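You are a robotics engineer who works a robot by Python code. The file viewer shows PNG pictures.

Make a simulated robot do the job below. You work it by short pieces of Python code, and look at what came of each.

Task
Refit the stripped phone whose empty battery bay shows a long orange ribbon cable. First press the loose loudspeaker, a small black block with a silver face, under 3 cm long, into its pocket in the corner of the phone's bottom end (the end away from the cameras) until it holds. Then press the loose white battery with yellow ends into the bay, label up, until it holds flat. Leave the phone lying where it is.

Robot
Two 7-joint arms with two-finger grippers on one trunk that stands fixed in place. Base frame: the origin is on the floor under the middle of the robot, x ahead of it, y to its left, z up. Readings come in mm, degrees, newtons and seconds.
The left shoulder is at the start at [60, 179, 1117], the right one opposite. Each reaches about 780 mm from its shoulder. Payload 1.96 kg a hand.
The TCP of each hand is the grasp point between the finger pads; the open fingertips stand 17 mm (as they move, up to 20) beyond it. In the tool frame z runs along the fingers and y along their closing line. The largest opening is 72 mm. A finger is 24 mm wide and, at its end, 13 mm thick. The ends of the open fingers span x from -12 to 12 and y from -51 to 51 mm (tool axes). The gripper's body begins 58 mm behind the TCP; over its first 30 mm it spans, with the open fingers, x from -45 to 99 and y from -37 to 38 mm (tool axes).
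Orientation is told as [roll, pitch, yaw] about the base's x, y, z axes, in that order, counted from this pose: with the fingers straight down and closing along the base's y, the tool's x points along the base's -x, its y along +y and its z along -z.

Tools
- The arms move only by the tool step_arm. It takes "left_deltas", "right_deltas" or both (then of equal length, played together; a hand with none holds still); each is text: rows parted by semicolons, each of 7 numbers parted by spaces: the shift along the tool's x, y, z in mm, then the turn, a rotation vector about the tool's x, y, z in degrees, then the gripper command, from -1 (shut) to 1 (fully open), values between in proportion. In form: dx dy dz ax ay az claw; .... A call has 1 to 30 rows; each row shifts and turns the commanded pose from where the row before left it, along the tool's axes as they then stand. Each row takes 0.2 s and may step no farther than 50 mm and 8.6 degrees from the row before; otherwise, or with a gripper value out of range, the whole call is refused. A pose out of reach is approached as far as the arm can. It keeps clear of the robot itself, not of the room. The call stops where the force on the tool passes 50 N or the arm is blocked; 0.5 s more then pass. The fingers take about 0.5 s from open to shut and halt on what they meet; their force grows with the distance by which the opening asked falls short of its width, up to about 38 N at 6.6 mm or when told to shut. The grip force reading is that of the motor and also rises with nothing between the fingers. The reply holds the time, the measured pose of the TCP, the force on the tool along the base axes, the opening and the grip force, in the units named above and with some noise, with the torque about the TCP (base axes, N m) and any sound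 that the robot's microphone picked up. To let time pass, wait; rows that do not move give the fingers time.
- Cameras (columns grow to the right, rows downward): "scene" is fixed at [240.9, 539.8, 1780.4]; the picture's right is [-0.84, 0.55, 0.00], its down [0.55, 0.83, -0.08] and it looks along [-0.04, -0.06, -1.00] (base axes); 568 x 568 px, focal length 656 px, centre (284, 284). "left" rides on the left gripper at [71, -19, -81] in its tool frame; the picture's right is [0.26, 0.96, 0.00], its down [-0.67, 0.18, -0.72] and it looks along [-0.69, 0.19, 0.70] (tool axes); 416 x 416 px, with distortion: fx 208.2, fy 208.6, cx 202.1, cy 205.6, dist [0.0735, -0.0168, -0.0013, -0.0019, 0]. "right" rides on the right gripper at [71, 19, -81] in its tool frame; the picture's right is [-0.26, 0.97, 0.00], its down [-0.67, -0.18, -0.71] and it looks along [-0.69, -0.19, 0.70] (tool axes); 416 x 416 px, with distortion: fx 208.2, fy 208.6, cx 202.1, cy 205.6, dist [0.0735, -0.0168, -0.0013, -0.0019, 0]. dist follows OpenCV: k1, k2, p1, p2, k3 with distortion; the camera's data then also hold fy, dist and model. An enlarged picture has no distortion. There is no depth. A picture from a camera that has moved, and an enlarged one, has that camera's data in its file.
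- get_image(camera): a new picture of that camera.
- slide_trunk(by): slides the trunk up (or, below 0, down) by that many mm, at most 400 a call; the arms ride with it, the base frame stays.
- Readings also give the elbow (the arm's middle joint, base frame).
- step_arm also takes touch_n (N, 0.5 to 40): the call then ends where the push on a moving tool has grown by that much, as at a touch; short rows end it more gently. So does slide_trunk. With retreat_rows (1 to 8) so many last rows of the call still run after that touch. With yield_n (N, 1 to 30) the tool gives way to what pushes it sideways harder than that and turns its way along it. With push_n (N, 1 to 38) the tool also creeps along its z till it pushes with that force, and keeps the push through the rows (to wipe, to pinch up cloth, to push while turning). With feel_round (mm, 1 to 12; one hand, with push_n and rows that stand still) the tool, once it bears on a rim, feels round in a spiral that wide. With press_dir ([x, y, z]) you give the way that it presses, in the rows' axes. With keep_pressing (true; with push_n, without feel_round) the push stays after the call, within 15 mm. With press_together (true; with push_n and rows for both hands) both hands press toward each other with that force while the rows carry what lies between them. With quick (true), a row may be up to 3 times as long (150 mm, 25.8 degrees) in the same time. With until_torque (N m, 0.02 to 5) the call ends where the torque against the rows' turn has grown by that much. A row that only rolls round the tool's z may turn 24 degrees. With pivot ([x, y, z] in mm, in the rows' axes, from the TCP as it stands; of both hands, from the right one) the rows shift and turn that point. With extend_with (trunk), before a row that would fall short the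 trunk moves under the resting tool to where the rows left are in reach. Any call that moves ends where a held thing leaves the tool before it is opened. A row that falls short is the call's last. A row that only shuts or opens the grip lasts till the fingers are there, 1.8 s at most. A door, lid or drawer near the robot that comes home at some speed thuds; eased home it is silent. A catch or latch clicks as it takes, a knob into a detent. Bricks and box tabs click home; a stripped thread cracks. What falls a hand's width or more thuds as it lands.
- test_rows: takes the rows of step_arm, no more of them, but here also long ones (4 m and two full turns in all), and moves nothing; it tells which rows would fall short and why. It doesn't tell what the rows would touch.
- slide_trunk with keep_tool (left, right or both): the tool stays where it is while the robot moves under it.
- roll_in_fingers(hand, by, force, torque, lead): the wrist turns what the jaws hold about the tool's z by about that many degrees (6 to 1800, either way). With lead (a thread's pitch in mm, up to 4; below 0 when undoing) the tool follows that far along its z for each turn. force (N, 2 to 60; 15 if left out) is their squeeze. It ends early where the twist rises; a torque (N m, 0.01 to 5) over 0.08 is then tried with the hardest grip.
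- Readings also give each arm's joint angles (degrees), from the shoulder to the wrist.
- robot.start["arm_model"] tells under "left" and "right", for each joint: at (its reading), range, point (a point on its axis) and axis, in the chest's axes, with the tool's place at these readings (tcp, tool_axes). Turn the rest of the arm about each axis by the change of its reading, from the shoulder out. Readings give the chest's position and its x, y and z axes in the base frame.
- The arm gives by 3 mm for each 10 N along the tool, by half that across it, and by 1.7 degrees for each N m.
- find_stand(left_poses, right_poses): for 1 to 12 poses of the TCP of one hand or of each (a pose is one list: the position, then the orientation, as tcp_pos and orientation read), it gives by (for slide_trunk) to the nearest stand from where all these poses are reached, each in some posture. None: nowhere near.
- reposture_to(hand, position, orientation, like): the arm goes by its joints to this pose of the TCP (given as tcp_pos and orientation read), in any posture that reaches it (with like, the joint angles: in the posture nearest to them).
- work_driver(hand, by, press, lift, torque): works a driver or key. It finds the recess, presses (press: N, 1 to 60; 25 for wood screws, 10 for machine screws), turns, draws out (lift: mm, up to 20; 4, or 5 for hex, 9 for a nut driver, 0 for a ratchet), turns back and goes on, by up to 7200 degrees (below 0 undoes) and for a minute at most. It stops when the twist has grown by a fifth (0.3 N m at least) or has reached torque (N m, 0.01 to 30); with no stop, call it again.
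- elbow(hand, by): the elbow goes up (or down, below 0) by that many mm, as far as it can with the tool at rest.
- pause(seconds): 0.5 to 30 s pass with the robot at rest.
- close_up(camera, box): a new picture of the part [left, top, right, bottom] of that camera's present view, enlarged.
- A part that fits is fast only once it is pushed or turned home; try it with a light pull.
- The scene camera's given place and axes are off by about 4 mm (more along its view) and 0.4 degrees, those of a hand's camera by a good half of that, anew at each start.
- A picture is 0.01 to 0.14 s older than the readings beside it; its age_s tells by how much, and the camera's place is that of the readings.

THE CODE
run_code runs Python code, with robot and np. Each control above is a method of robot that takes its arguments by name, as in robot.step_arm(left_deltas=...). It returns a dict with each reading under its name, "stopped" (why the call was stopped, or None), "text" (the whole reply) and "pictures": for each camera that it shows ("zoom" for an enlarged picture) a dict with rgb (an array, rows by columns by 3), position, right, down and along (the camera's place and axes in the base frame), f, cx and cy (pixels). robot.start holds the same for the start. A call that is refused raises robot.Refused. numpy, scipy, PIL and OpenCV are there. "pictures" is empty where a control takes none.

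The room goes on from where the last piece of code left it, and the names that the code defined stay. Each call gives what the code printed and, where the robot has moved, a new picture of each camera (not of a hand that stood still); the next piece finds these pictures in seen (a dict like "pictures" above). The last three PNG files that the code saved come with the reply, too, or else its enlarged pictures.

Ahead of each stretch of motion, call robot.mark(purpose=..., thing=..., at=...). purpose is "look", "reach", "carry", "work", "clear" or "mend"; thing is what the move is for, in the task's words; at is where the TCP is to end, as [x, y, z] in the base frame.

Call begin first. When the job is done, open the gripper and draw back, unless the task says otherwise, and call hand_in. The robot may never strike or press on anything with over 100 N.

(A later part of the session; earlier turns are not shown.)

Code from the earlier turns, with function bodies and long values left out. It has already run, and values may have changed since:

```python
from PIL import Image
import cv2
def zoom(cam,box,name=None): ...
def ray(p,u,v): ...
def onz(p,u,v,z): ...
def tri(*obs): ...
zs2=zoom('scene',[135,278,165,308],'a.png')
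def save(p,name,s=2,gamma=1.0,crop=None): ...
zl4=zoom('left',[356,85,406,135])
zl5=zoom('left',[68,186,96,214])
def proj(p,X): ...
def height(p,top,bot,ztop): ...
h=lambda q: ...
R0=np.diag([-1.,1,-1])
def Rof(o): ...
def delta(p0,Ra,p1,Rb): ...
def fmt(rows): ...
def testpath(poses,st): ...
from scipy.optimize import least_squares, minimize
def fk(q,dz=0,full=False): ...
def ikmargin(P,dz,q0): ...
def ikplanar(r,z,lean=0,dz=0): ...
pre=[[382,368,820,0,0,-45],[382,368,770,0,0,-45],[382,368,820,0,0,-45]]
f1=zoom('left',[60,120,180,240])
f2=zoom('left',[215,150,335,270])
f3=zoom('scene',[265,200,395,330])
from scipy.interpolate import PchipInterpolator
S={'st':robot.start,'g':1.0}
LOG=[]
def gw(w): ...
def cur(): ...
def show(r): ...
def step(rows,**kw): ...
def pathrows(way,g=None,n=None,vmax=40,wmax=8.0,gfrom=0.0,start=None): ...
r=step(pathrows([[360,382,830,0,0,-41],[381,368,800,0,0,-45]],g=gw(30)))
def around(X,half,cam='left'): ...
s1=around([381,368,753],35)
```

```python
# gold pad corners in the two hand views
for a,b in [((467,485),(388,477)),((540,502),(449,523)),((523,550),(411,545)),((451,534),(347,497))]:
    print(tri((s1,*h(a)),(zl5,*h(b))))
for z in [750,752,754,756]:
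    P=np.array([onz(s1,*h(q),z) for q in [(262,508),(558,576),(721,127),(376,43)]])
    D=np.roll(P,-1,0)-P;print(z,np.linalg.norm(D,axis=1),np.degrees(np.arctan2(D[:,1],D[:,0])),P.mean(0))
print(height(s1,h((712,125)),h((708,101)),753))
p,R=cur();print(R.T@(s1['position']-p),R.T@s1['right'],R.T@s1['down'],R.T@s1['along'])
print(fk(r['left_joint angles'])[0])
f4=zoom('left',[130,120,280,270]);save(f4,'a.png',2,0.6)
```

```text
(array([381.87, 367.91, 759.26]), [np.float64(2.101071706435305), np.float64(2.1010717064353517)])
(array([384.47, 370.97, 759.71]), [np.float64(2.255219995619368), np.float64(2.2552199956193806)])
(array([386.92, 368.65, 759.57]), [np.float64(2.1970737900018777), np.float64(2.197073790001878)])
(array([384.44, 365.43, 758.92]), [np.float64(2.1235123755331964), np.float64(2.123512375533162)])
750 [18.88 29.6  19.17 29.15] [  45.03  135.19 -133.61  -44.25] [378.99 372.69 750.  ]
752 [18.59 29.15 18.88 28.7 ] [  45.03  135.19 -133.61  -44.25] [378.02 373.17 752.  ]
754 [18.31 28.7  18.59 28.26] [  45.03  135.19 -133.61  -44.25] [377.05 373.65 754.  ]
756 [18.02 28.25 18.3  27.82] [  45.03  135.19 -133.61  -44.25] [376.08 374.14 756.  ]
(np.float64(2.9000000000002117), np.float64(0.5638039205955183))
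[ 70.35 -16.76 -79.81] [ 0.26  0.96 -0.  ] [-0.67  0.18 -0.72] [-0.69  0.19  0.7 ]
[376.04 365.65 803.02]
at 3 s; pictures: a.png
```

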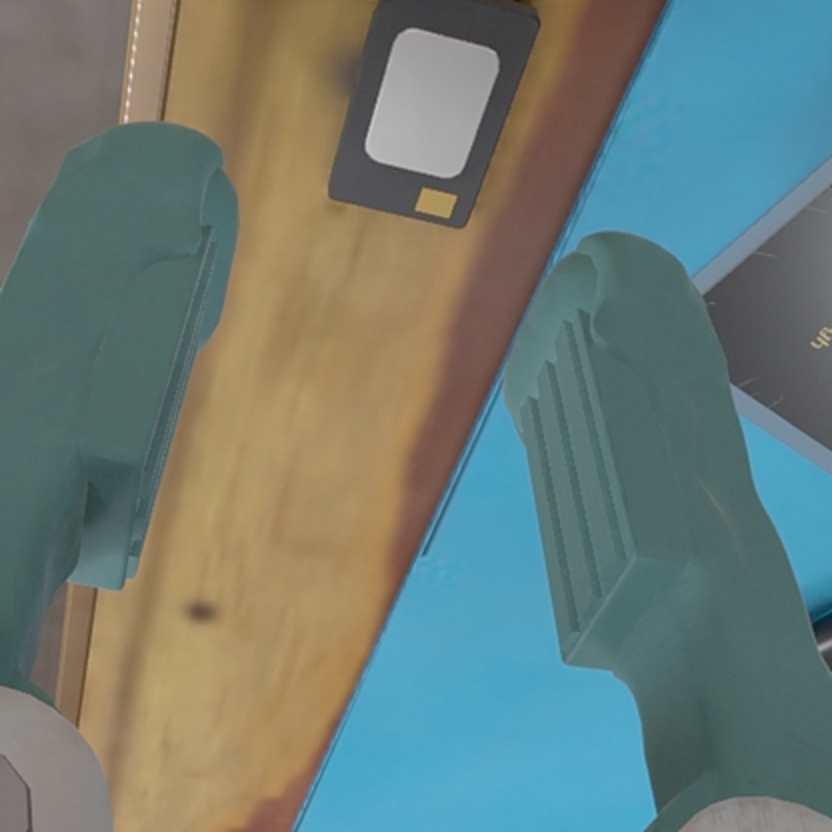

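```python
for i in range(3):
    for c in ['left','right']:
        p=robot.get_image(camera=c)['pictures'][c];print(c,p['position'],p['along'].tolist(),p['right'].tolist(),p['age_s'])
print(seen['left']['position'],r['pictures'].keys(),[v['position'] for v in r['pictures'].values()])
for st,p in [(robot.start,robot.start['pictures']['left']),(r,s1)]:
    R=Rof(st['left_orientation']);t=np.array(st['left_tcp_pos'])
    print('read',R.T@(p['position']-t),(R.T@p['along']).round(4).tolist(),(R.T@p['right']).round(4).tolist())
    t,R=fk(st['left_joint angles'])
    print('fk',R.T@(p['position']-t),(R.T@p['along']).round(4).tolist(),(R.T@p['right']).round(4).tolist())
st=robot.start;p=st['pictures']['right'];R=Rof(st['right_orientation']);print(R.T@(p['position']-st['right_tcp_pos']))
print(tri((s1,*h((495,518))),(zs2,166,296)))
print(tri((zl5,*h((399,511))),(zs2,166,296)))
```

```text
left [315.2 404.5 881.4] [0.6208, -0.3514, -0.7008] [0.497, 0.8677, 0.0053] 0.111
right [ 325.7   76.9 1044.1] [0.6902, -0.1887, -0.6986] [0.2617, 0.9652, -0.0021] 0.106
left [315.2 404.5 881.4] [0.6208, -0.3514, -0.7008] [0.497, 0.8677, 0.0053] 0.111
right [ 325.7   76.9 1044.1] [0.6902, -0.1887, -0.6986] [0.2617, 0.9652, -0.0021] 0.106
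left [315.2 404.5 881.4] [0.6208, -0.3514, -0.7008] [0.497, 0.8677, 0.0053] 0.111
right [ 325.7   76.9 1044.1] [0.6902, -0.1887, -0.6986] [0.2617, 0.9652, -0.0021] 0.106
[315.2 404.5 881.4] dict_keys([]) []
read [ 72.2  -19.24 -78.87] [-0.6891, 0.1866, 0.7002] [0.2616, 0.9651, 0.0]
fk [ 69.89 -16.2  -78.39] [-0.6895, 0.1834, 0.7006] [0.2601, 0.9655, 0.003]
read [ 70.35 -16.76 -79.81] [-0.6899, 0.1881, 0.6991] [0.2621, 0.965, -0.001]
fk [ 70.74 -14.92 -78.28] [-0.6897, 0.1847, 0.7001] [0.2604, 0.9655, 0.0017]
[ 73.    17.71 -81.86]
(array([392.75, 364.82, 745.59]), [np.float64(1.6085587368009329), np.float64(1.6085587368010177)])
(array([391.03, 363.84, 753.33]), [np.float64(0.7528499020748393), np.float64(0.7528499020747972)])
at 3 s; pictures: none, as the robot has not moved
```

```python
from scipy.ndimage import map_coordinates, gaussian_filter
def rect(p,c,ang,z,half=(20,20),s=20,gamma=0.6,grid=5):
    """top view round c; picture right = direction ang, up = ang+90"""
    a=np.radians(ang);ex=np.array([np.cos(a),np.sin(a),0]);ey=np.array([-np.sin(a),np.cos(a),0])
    X,Y=np.meshgrid(np.arange(-half[0]*s,half[0]*s)/s,-np.arange(-half[1]*s,half[1]*s)/s)
    P=np.array([c[0],c[1],z])+X[...,None]*ex+Y[...,None]*ey;uv=(proj(p,P)-0.5).astype(np.float32)
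    im=cv2.remap(p['rgb'],uv[...,0],uv[...,1],cv2.INTER_CUBIC);im=((im/255.)**gamma*255).astype(np.uint8).copy()
    if grid:
        for x in range(-(half[0]//grid)*grid,half[0]+1,grid):
            for y in range(-(half[1]//grid)*grid,half[1]+1,grid):
                cv2.drawMarker(im,(int((x+half[0])*s),int((half[1]-y)*s)),(255,0,0) if x or y else (0,255,0),cv2.MARKER_CROSS,7,1)
    return im
def side(ims,name): Image.fromarray(np.hstack(ims)).save(name)
side([rect(zs2,(380,370),135,756,(18,14),22),rect(s1,(374.6,374.9),135,759,(18,14),22)],'a.png')
```

```text
at 3 s; pictures: a.png
```

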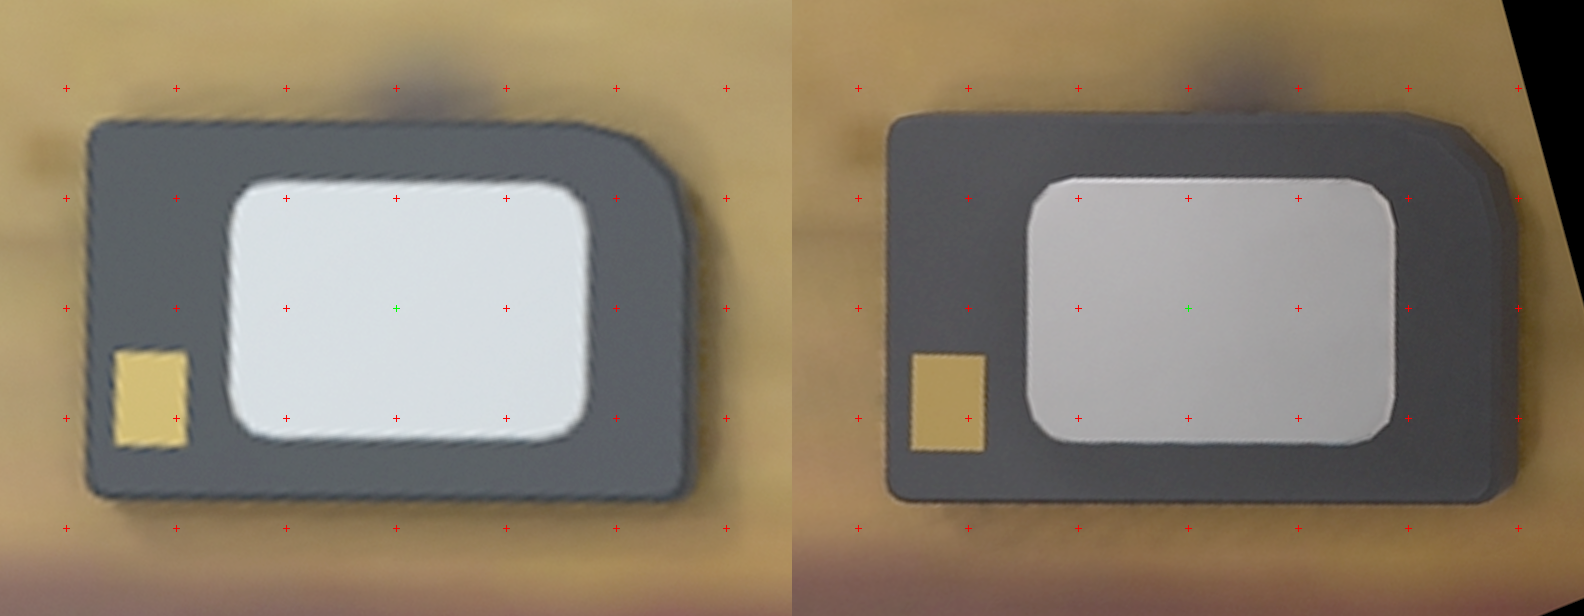

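```python
p,R=cur()
def toolray(pic,u,v,R): return R.T@ray(pic,u,v)[1]
obs=[((635,556),1,1),((565,661),-1,1),((137,463),1,-1),((125,589),-1,-1)]
def f(x):
    a,cx,cy,cz=x;b=15.3;e=[]
    for uv,sx,sy in obs:
        d=toolray(f4,*h(uv),R);X=np.array([sx*a-cx,sy*b-cy,cz]);e+=list(X-d*(X@d))
    return e
s=least_squares(f,[8,71,-19,65]);print(s.x,np.abs(s.fun).max())
f5=zoom('left',[90,190,310,410]);save(f5,'a.png',2,0.6)
f6=zoom('left',[135,195,175,235]);save(f6,'b.png',2,0.5)
f7=zoom('left',[220,208,260,248]);save(f7,'c.png',2,0.5)
```

```text
[  5.91  55.74 -13.49  47.25] 0.24533374224642124
at 3 s; pictures: a.png, b.png, c.png
```

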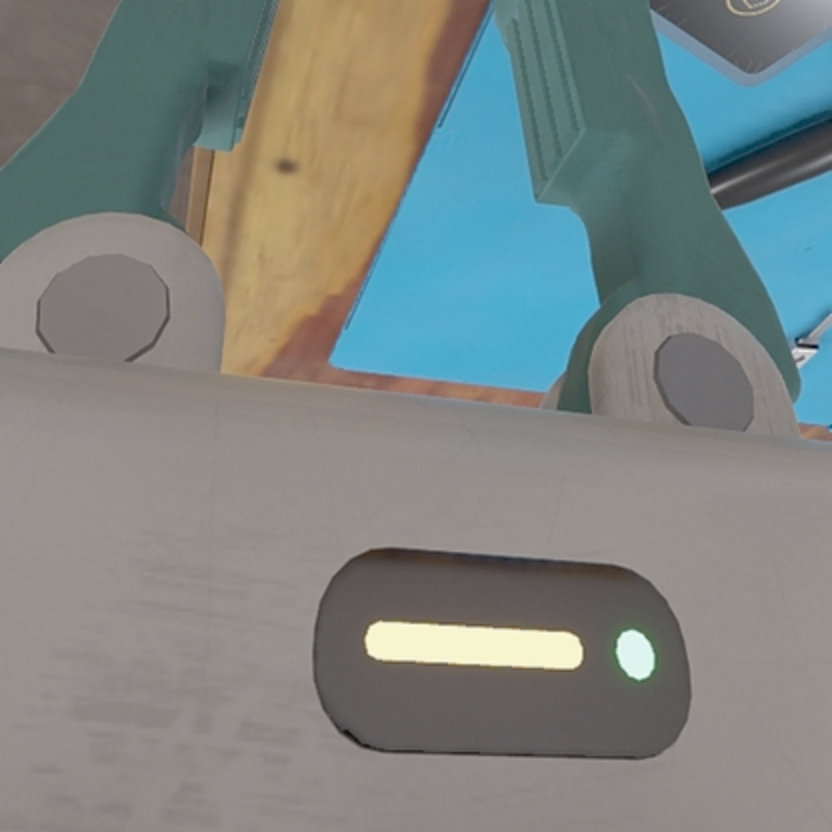

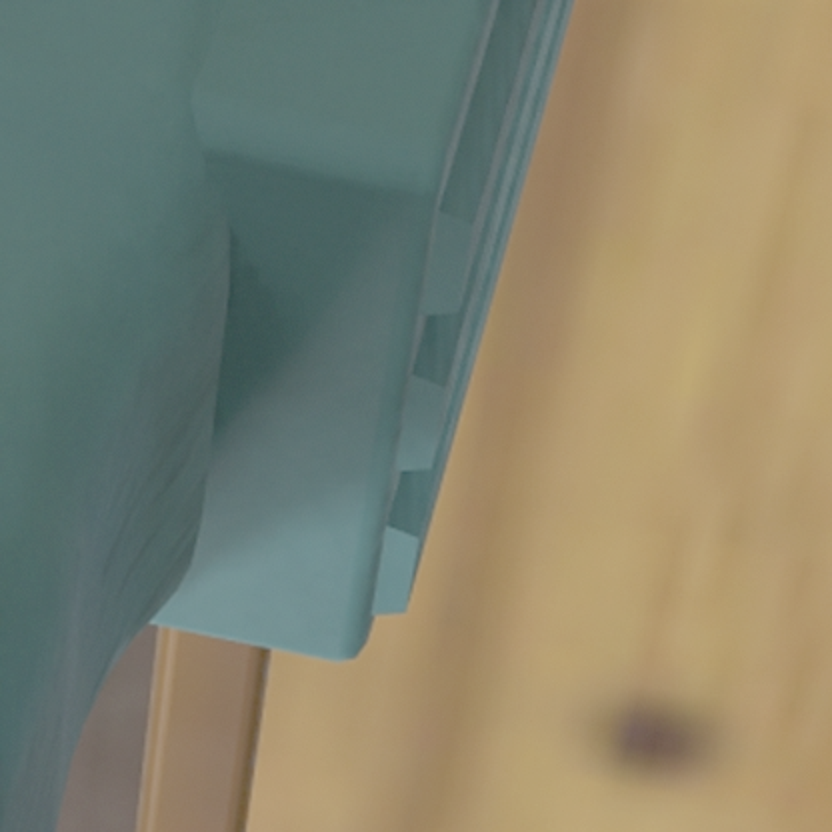

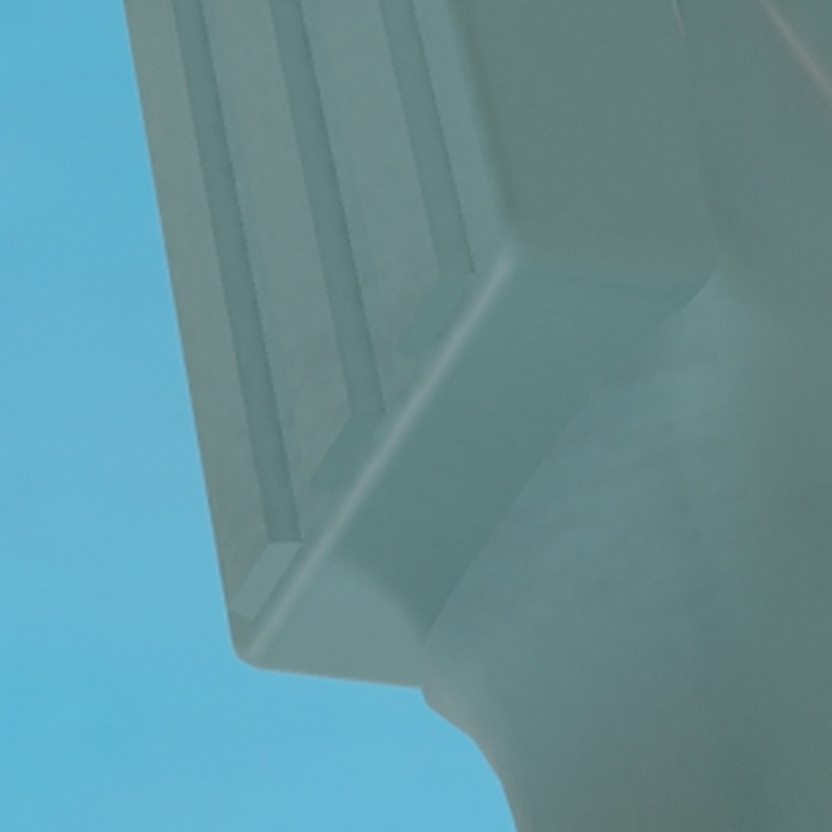

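```python
CAM=np.array([71,-17.2,-81.])
RC=np.array([R.T@s1['right'],R.T@s1['down'],R.T@s1['along']])
def tp(pic):
    """picture in a hand frame: X=-tool x, Y=tool y, Z=-tool z (as the base at yaw 0)"""
    q=dict(pic);q['position']=R0@CAM;q['right'],q['down'],q['along']=[R0@v for v in RC];return q
def lin(d,n,g=None):
    d=np.r_[d,np.zeros(6-len(d))];v=np.sin(np.pi*(np.arange(n)+.5)/n);v/=v.sum()
    return [np.r_[d*k,S['g'] if g is None else g] for k in v]
robot.mark(purpose='reach',thing='loudspeaker',at=[374.3,374.7,778])
r=step(lin([7.2,3.7,16],3))
s2=around([374,375,760],45);save(s2,'a.png',2,0.6)
print(s2['position'],s2['position']-s1['position'])
side([rect(tp(s2),(0,0),180,-24,(22,22),20)],'b.png')
```

```text
t 4.0 pos [377.5, 373.8, 785.2] ori [0.2, 0.2, -45.0] F [0.1, -0.2, -0.6] M [-0.01, 0.03, 0.01] w 29.5 gf 0.0 q [32.3, 51.7, 0.8, 108.8, -2.6, 19.3, -74.4] stop None
{"left joints allow a turn about the tool's z of": [140.0, -300.0]}
[313.5 411.5 863.9] [ -1.7   7.  -17.5]
at 4 s; pictures: scene, left, a.png, b.png
```

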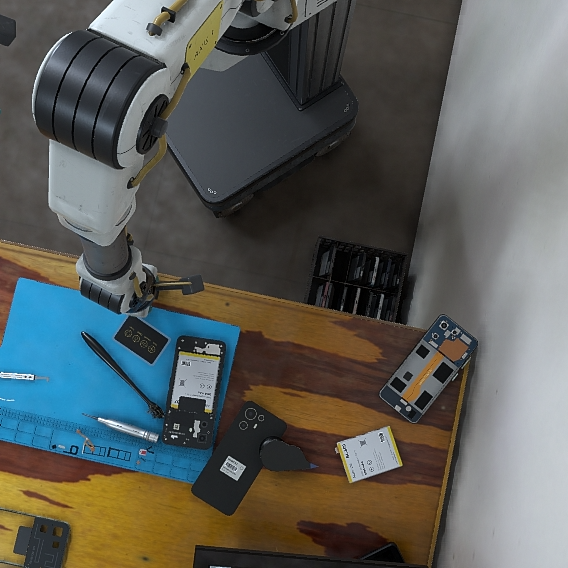

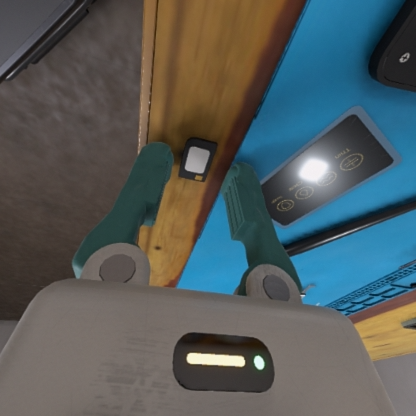

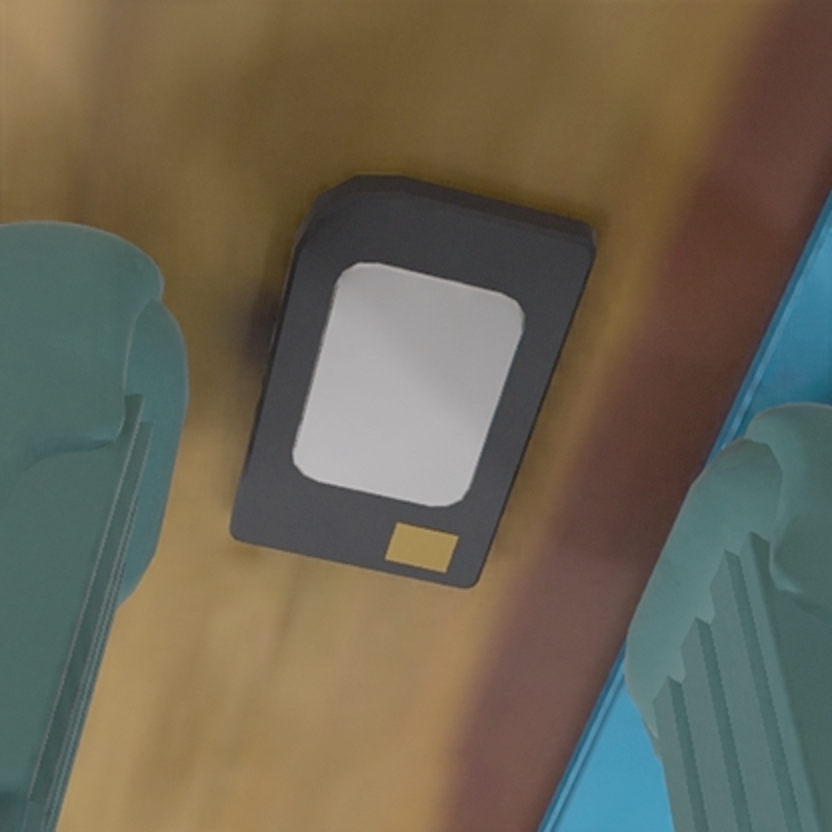

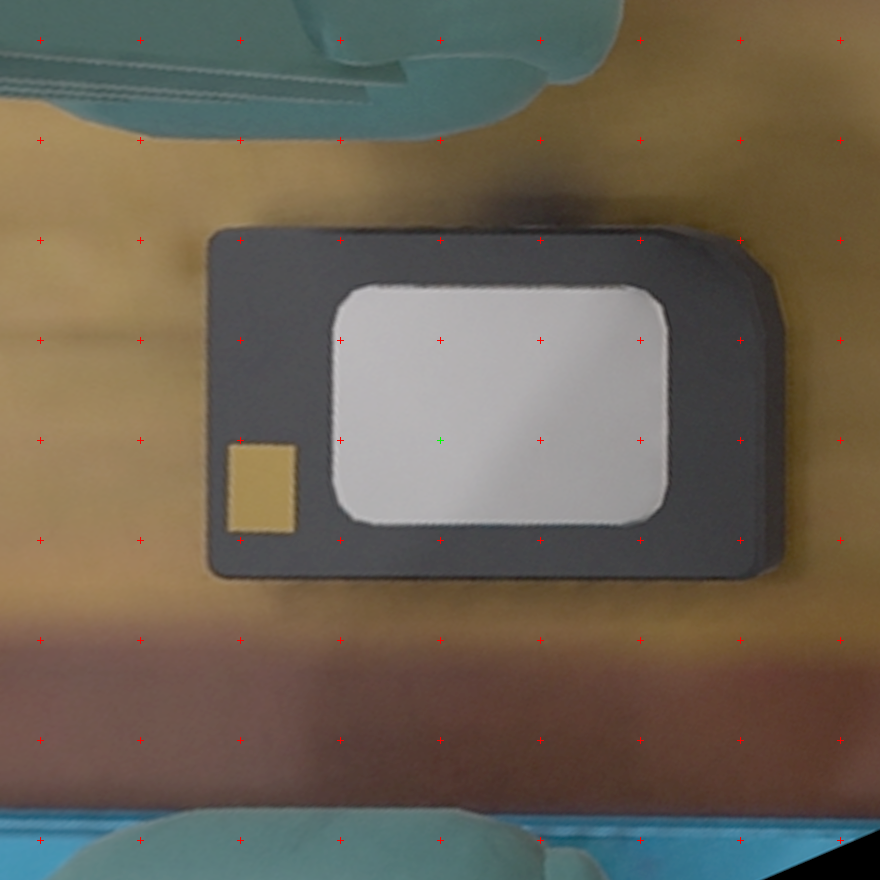

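```python
print(r['right_tcp_pos'])
g=S['g']
r=step([[1.3,-2.0,1.5,0,0,0,g]]+[[0,0,0.7,0,0,0,g]]*11,touch_n=2.0)
print(r['right_tcp_pos'])
def handzoom(box):
    z=zoom('left',box);z['tcp']=np.r_[S['st']['left_tcp_pos'],S['st']['left_orientation']];return z
s3=handzoom([150,115,250,215]);save(s3,'a.png',2,0.6)
print(s3['position'],s3['position']-s2['position'])
side([rect(tp(s3),(0,0),180,-17.5,(22,22),20)],'b.png')
```

```text
[398.7, 58.9, 962.3]
t 5.5 pos [375.4, 375.2, 780.5] ori [0.2, 0.2, -45.0] F [-1.1, 1.4, 1.0] M [0.02, -0.01, 0.04] w 29.5 gf 0.0 q [32.4, 52.0, 0.7, 109.0, -2.6, 18.7, -74.4] stop stopped in row 5 (left hand): the force on the tool changed by as much as was asked; the commanded pose now lies on the row's line, as far along as the tool got
{"left joints allow a turn about the tool's z of": [140.0, -300.0], 'stopped in row 5 (left hand)': "the force on the tool changed by as much as was asked; the commanded pose now lies on the row's line, as far along as the tool got"}
[398.6, 58.9, 962.3]
[311.  412.  861.4] [-2.5  0.5 -2.5]
at 5 s; pictures: scene, a.png, b.png
```

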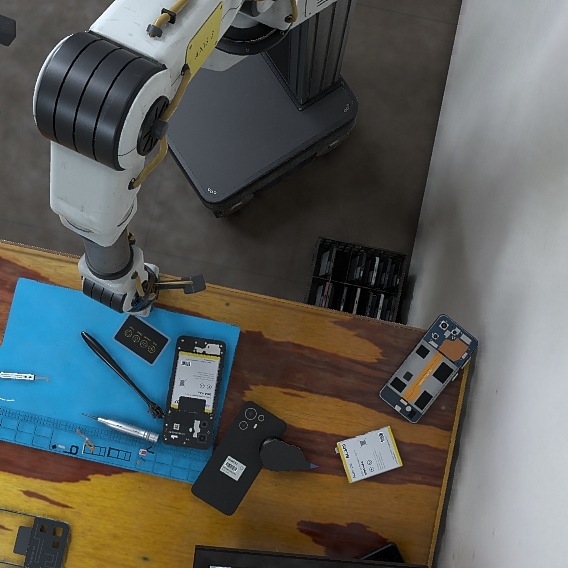

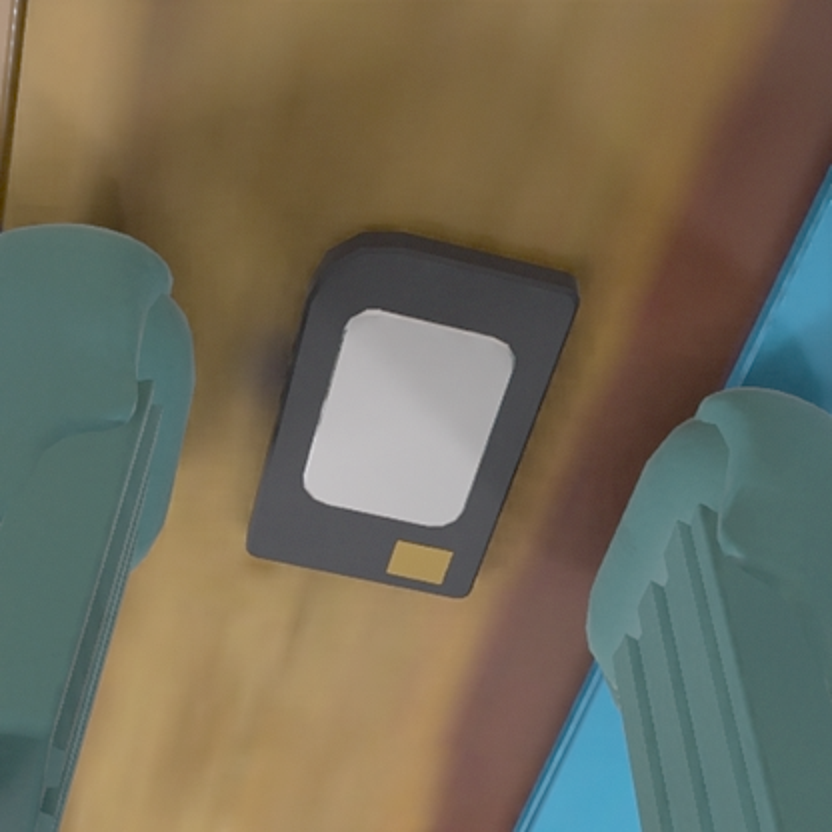

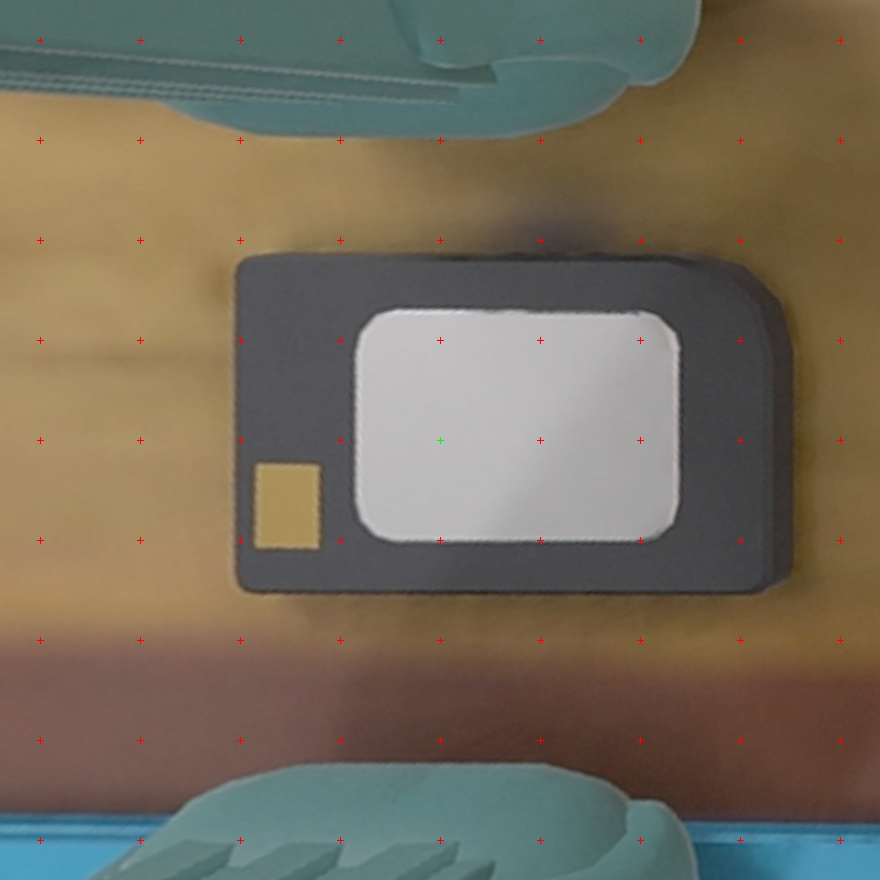

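```python
g=gw(20)
r=step([[0,-0.6,-0.3,0,0,0,g],[0,-0.6,0,0,0,0,g],[0,0,0,0,0,0,g]])
r=step([[0,0,0.6,0,0,0,g]]*9,touch_n=2.5)
s4=handzoom([150,115,250,215]);save(s4,'a.png',2,0.6)
print(s4['position'],s4['position']-s3['position'])
side([rect(tp(s4),(0,0),180,-17.5,(22,22),20)],'b.png')
```

```text
t 6.6 pos [373.5, 373.3, 781.0] ori [0.2, 0.2, -45.0] F [-1.1, 0.6, 1.0] M [0.02, -0.01, 0.03] w 20.5 gf 0.1 q [32.4, 51.9, 0.8, 109.4, -2.7, 18.5, -74.4] stop None
{"left joints allow a turn about the tool's z of": [140.0, -300.0]}
t 8.2 pos [373.8, 373.8, 778.8] ori [0.2, 0.2, -45.0] F [0.1, -0.2, 1.0] M [0.02, 0.0, 0.02] w 20.5 gf 0.1 q [32.3, 52.3, 0.7, 109.1, -2.7, 18.4, -74.3] stop stopped in row 5 (left hand): the force on the tool changed by as much as was asked; the commanded pose now lies on the row's line, as far along as the tool got
{"left joints allow a turn about the tool's z of": [140.0, -300.0], 'stopped in row 5 (left hand)': "the force on the tool changed by as much as was asked; the commanded pose now lies on the row's line, as far along as the tool got"}
[311.2 410.1 860.7] [ 0.2 -1.9 -0.7]
at 8 s; pictures: scene, left, a.png, b.png
```

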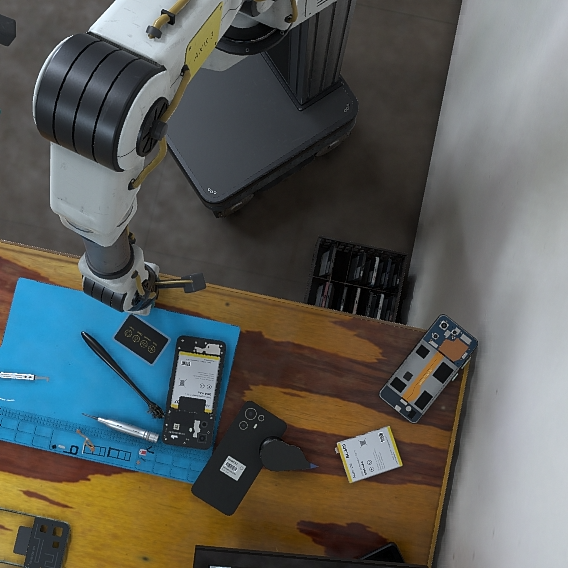

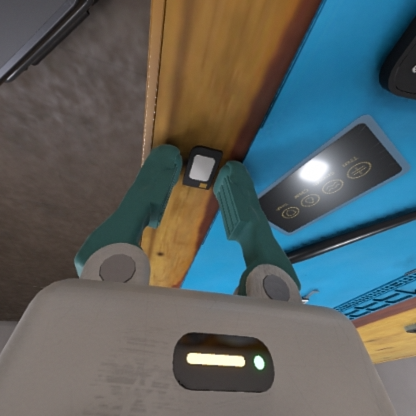

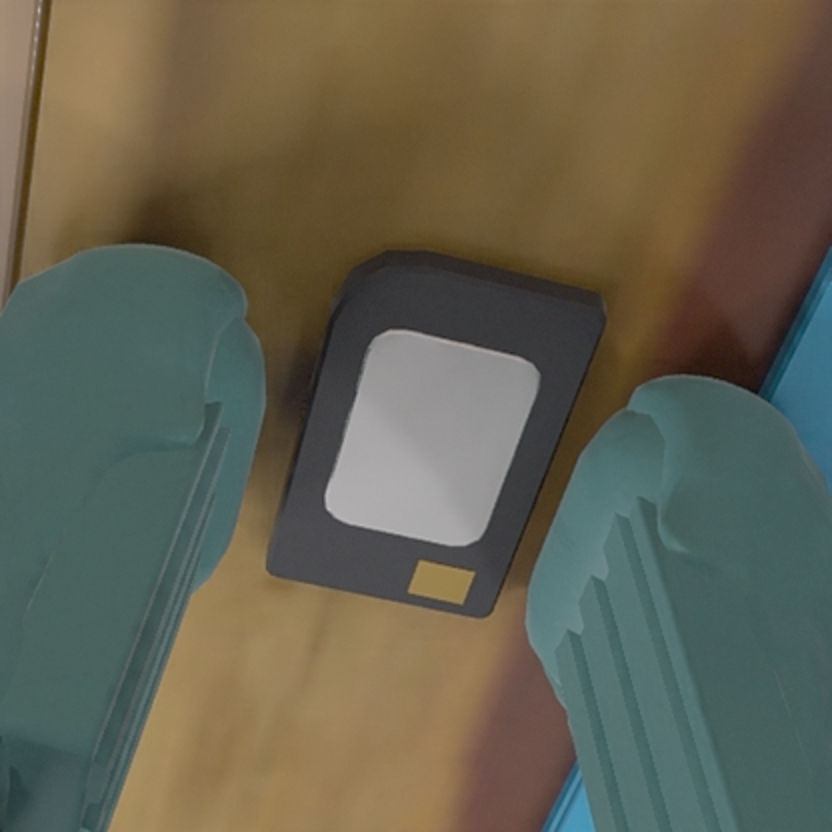

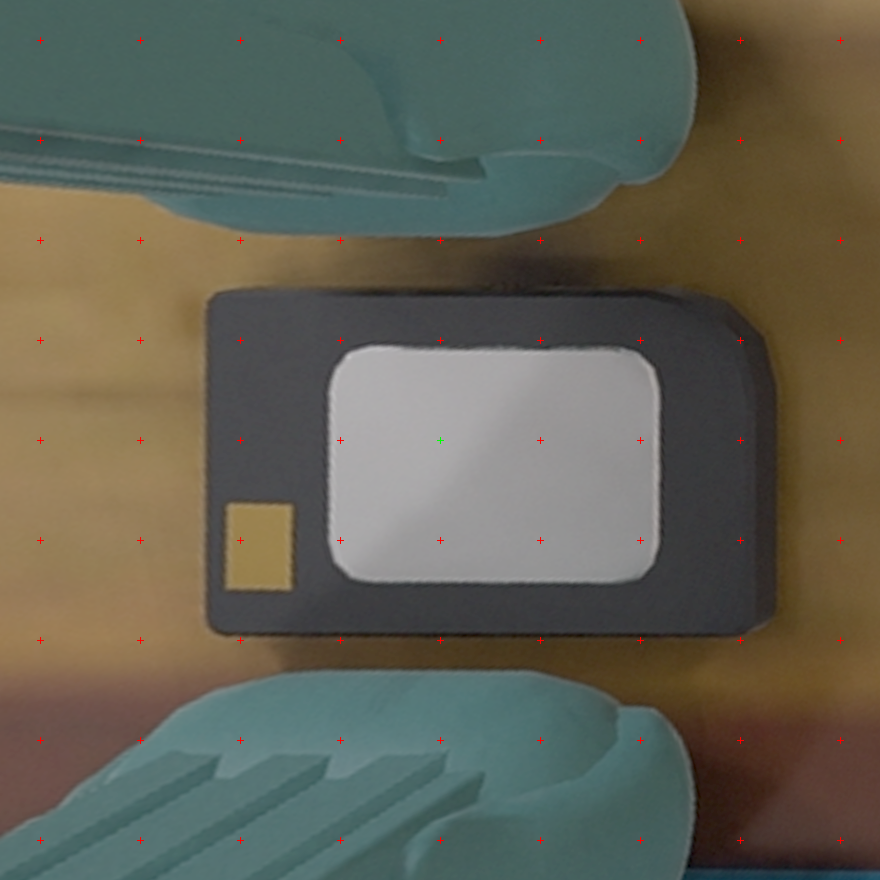

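```python
r=step([[0,0,0,0,0,0,gw(13)]])
s5=handzoom([150,115,250,215]);save(s5,'a.png',2,0.6)
print(s5['position'],s5['position']-s4['position'])
side([rect(tp(s5),(0,0),180,-17.5,(22,22),20)],'b.png')
```

```text
t 8.8 pos [374.2, 373.8, 778.8] ori [0.1, 0.2, -45.0] F [-0.6, -0.3, 0.9] M [-0.03, -0.03, 0.02] w 13.1 gf 0.0 q [32.3, 52.4, 0.7, 108.9, -2.6, 18.5, -74.3] stop None
{"left joints allow a turn about the tool's z of": [140.0, -300.0]}
[311.6 410.1 860.8] [0.4 0.  0.1]
at 9 s; pictures: scene, left, a.png, b.png
```

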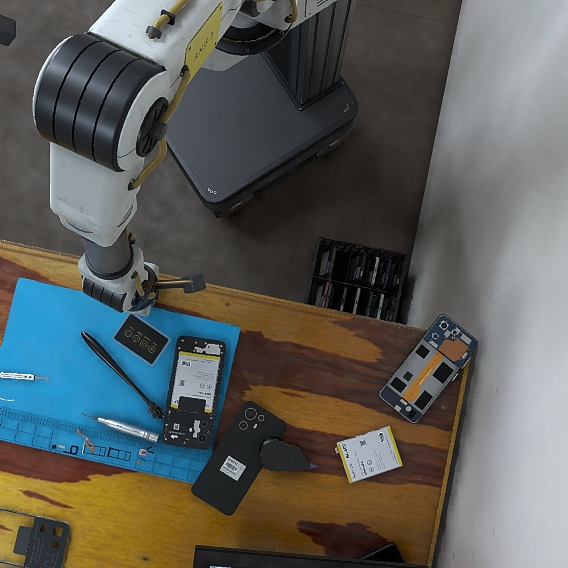

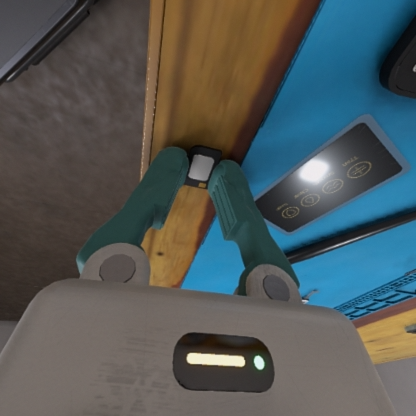

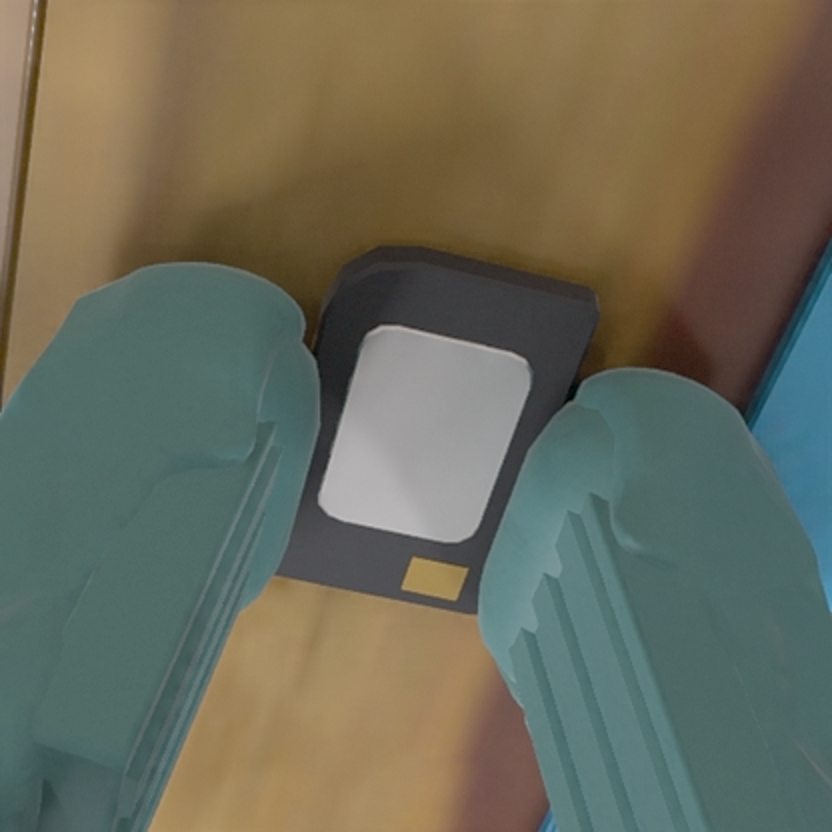

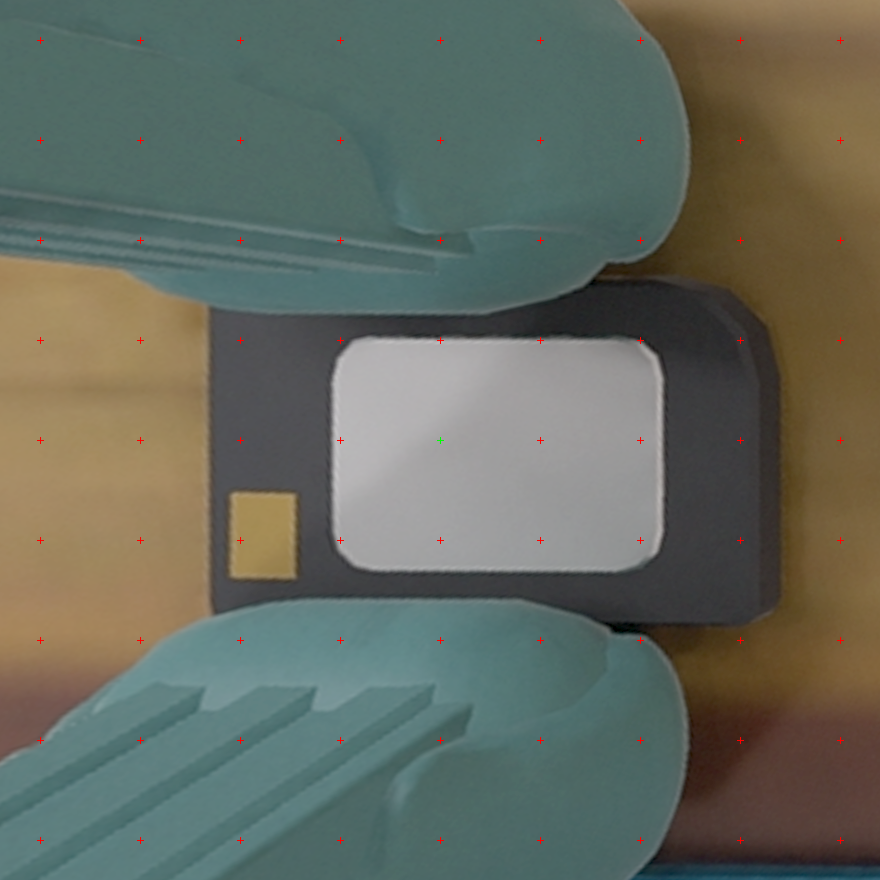

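```python
r=step([[0,0,0,0,0,0,gw(8.5)]])
s6=handzoom([150,115,250,215]);save(s6,'a.png',2,0.6)
print(s6['position'],s6['position']-s5['position'])
side([rect(tp(s6),(0,0),180,-17.5,(22,22),20)],'b.png')
```

```text
t 9.7 pos [373.5, 372.4, 781.6] ori [0.0, 0.2, -45.1] F [0.1, -1.6, 3.3] M [0.03, -0.06, 0.0] w 8.1 gf 0.0 q [32.4, 52.2, 0.8, 109.0, -2.7, 18.7, -74.3] stop None
{"left joints allow a turn about the tool's z of": [140.0, -300.0]}
[310.6 410.3 860.4] [-1.   0.2 -0.4]
at 10 s; pictures: scene, left, a.png, b.png
```

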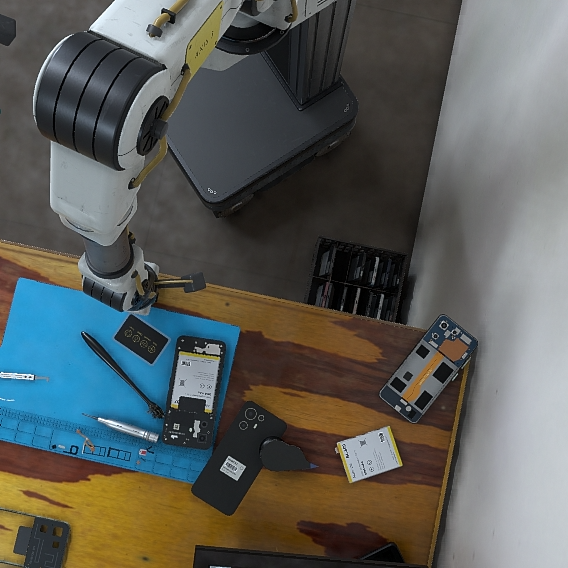

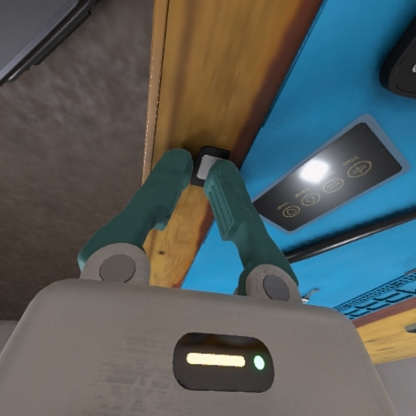

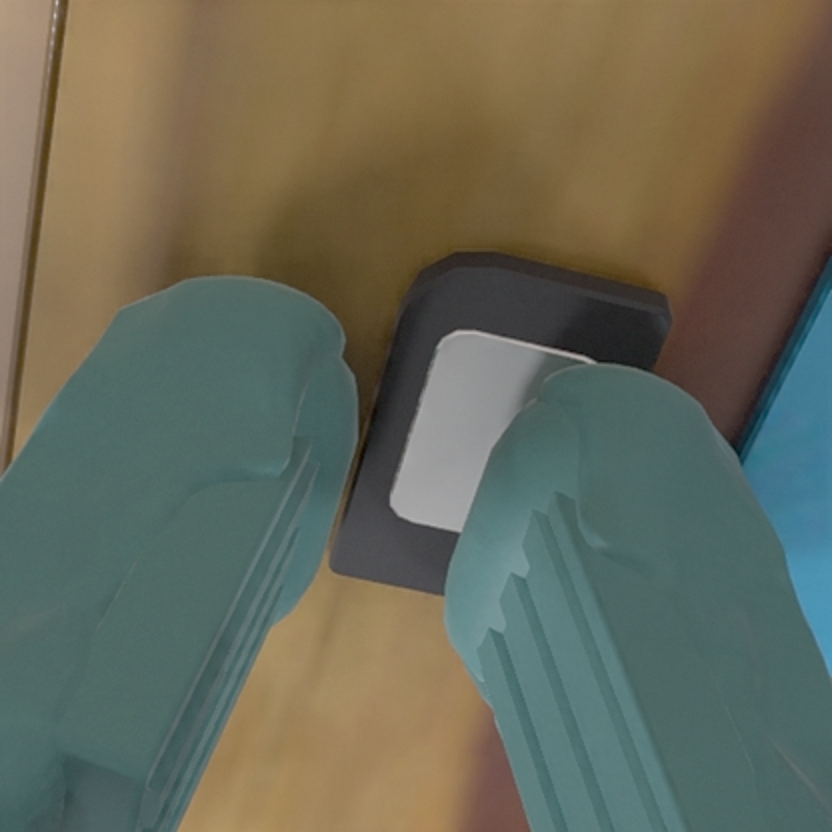

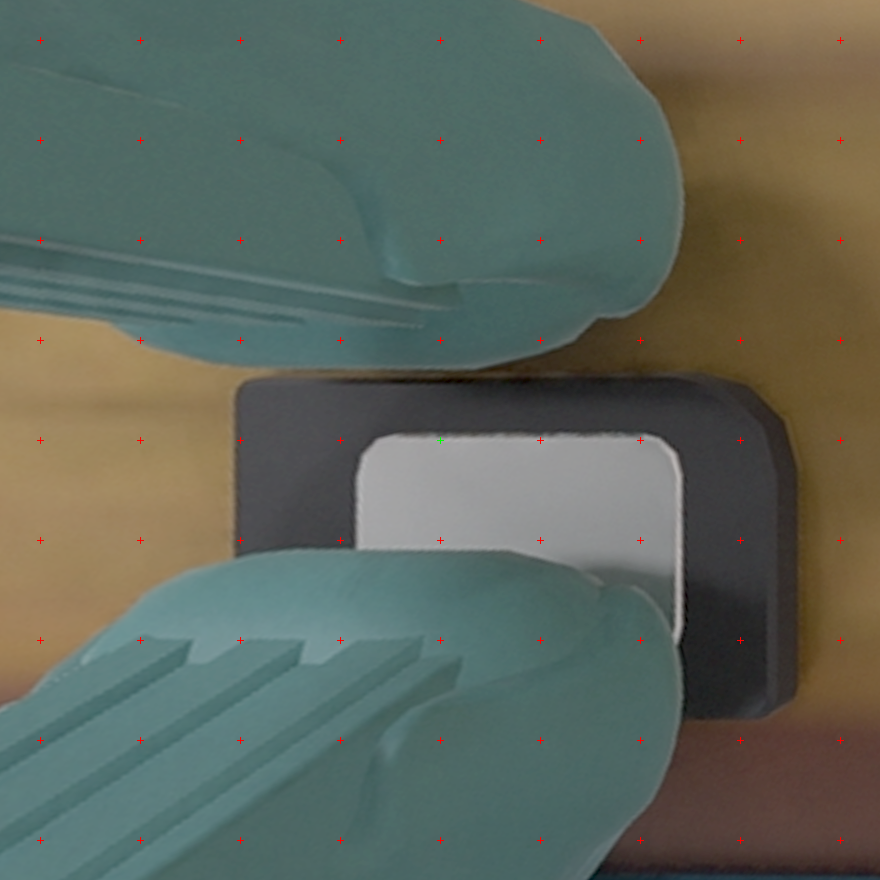

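```python
robot.mark(purpose='mend',thing='loudspeaker',at=[367.5,366.5,780])
r=step(lin([0,-9,0],4))
s7=handzoom([150,115,250,215]);save(s7,'a.png',2,0.6)
print(s7['position'],s7['position']-s6['position'])
w7=handzoom([110,80,290,260])
side([rect(tp(s7),(0,0),180,-17.5,(22,22),20),rect(tp(w7),(0,0),180,-20,(44,44),10)],'b.png')
```

```text
t 10.8 pos [367.2, 368.1, 780.4] ori [0.1, 0.2, -45.1] F [1.5, 0.9, 3.4] M [0.05, -0.08, 0.06] w 8.7 gf 0.6 q [32.2, 51.4, 0.7, 111.3, -2.7, 17.2, -74.1] stop None
{"left joints allow a turn about the tool's z of": [150.0, -300.0]}
[303.5 404.6 861.5] [-7.1 -5.7  1.1]
at 11 s; pictures: scene, left, a.png, b.png
```

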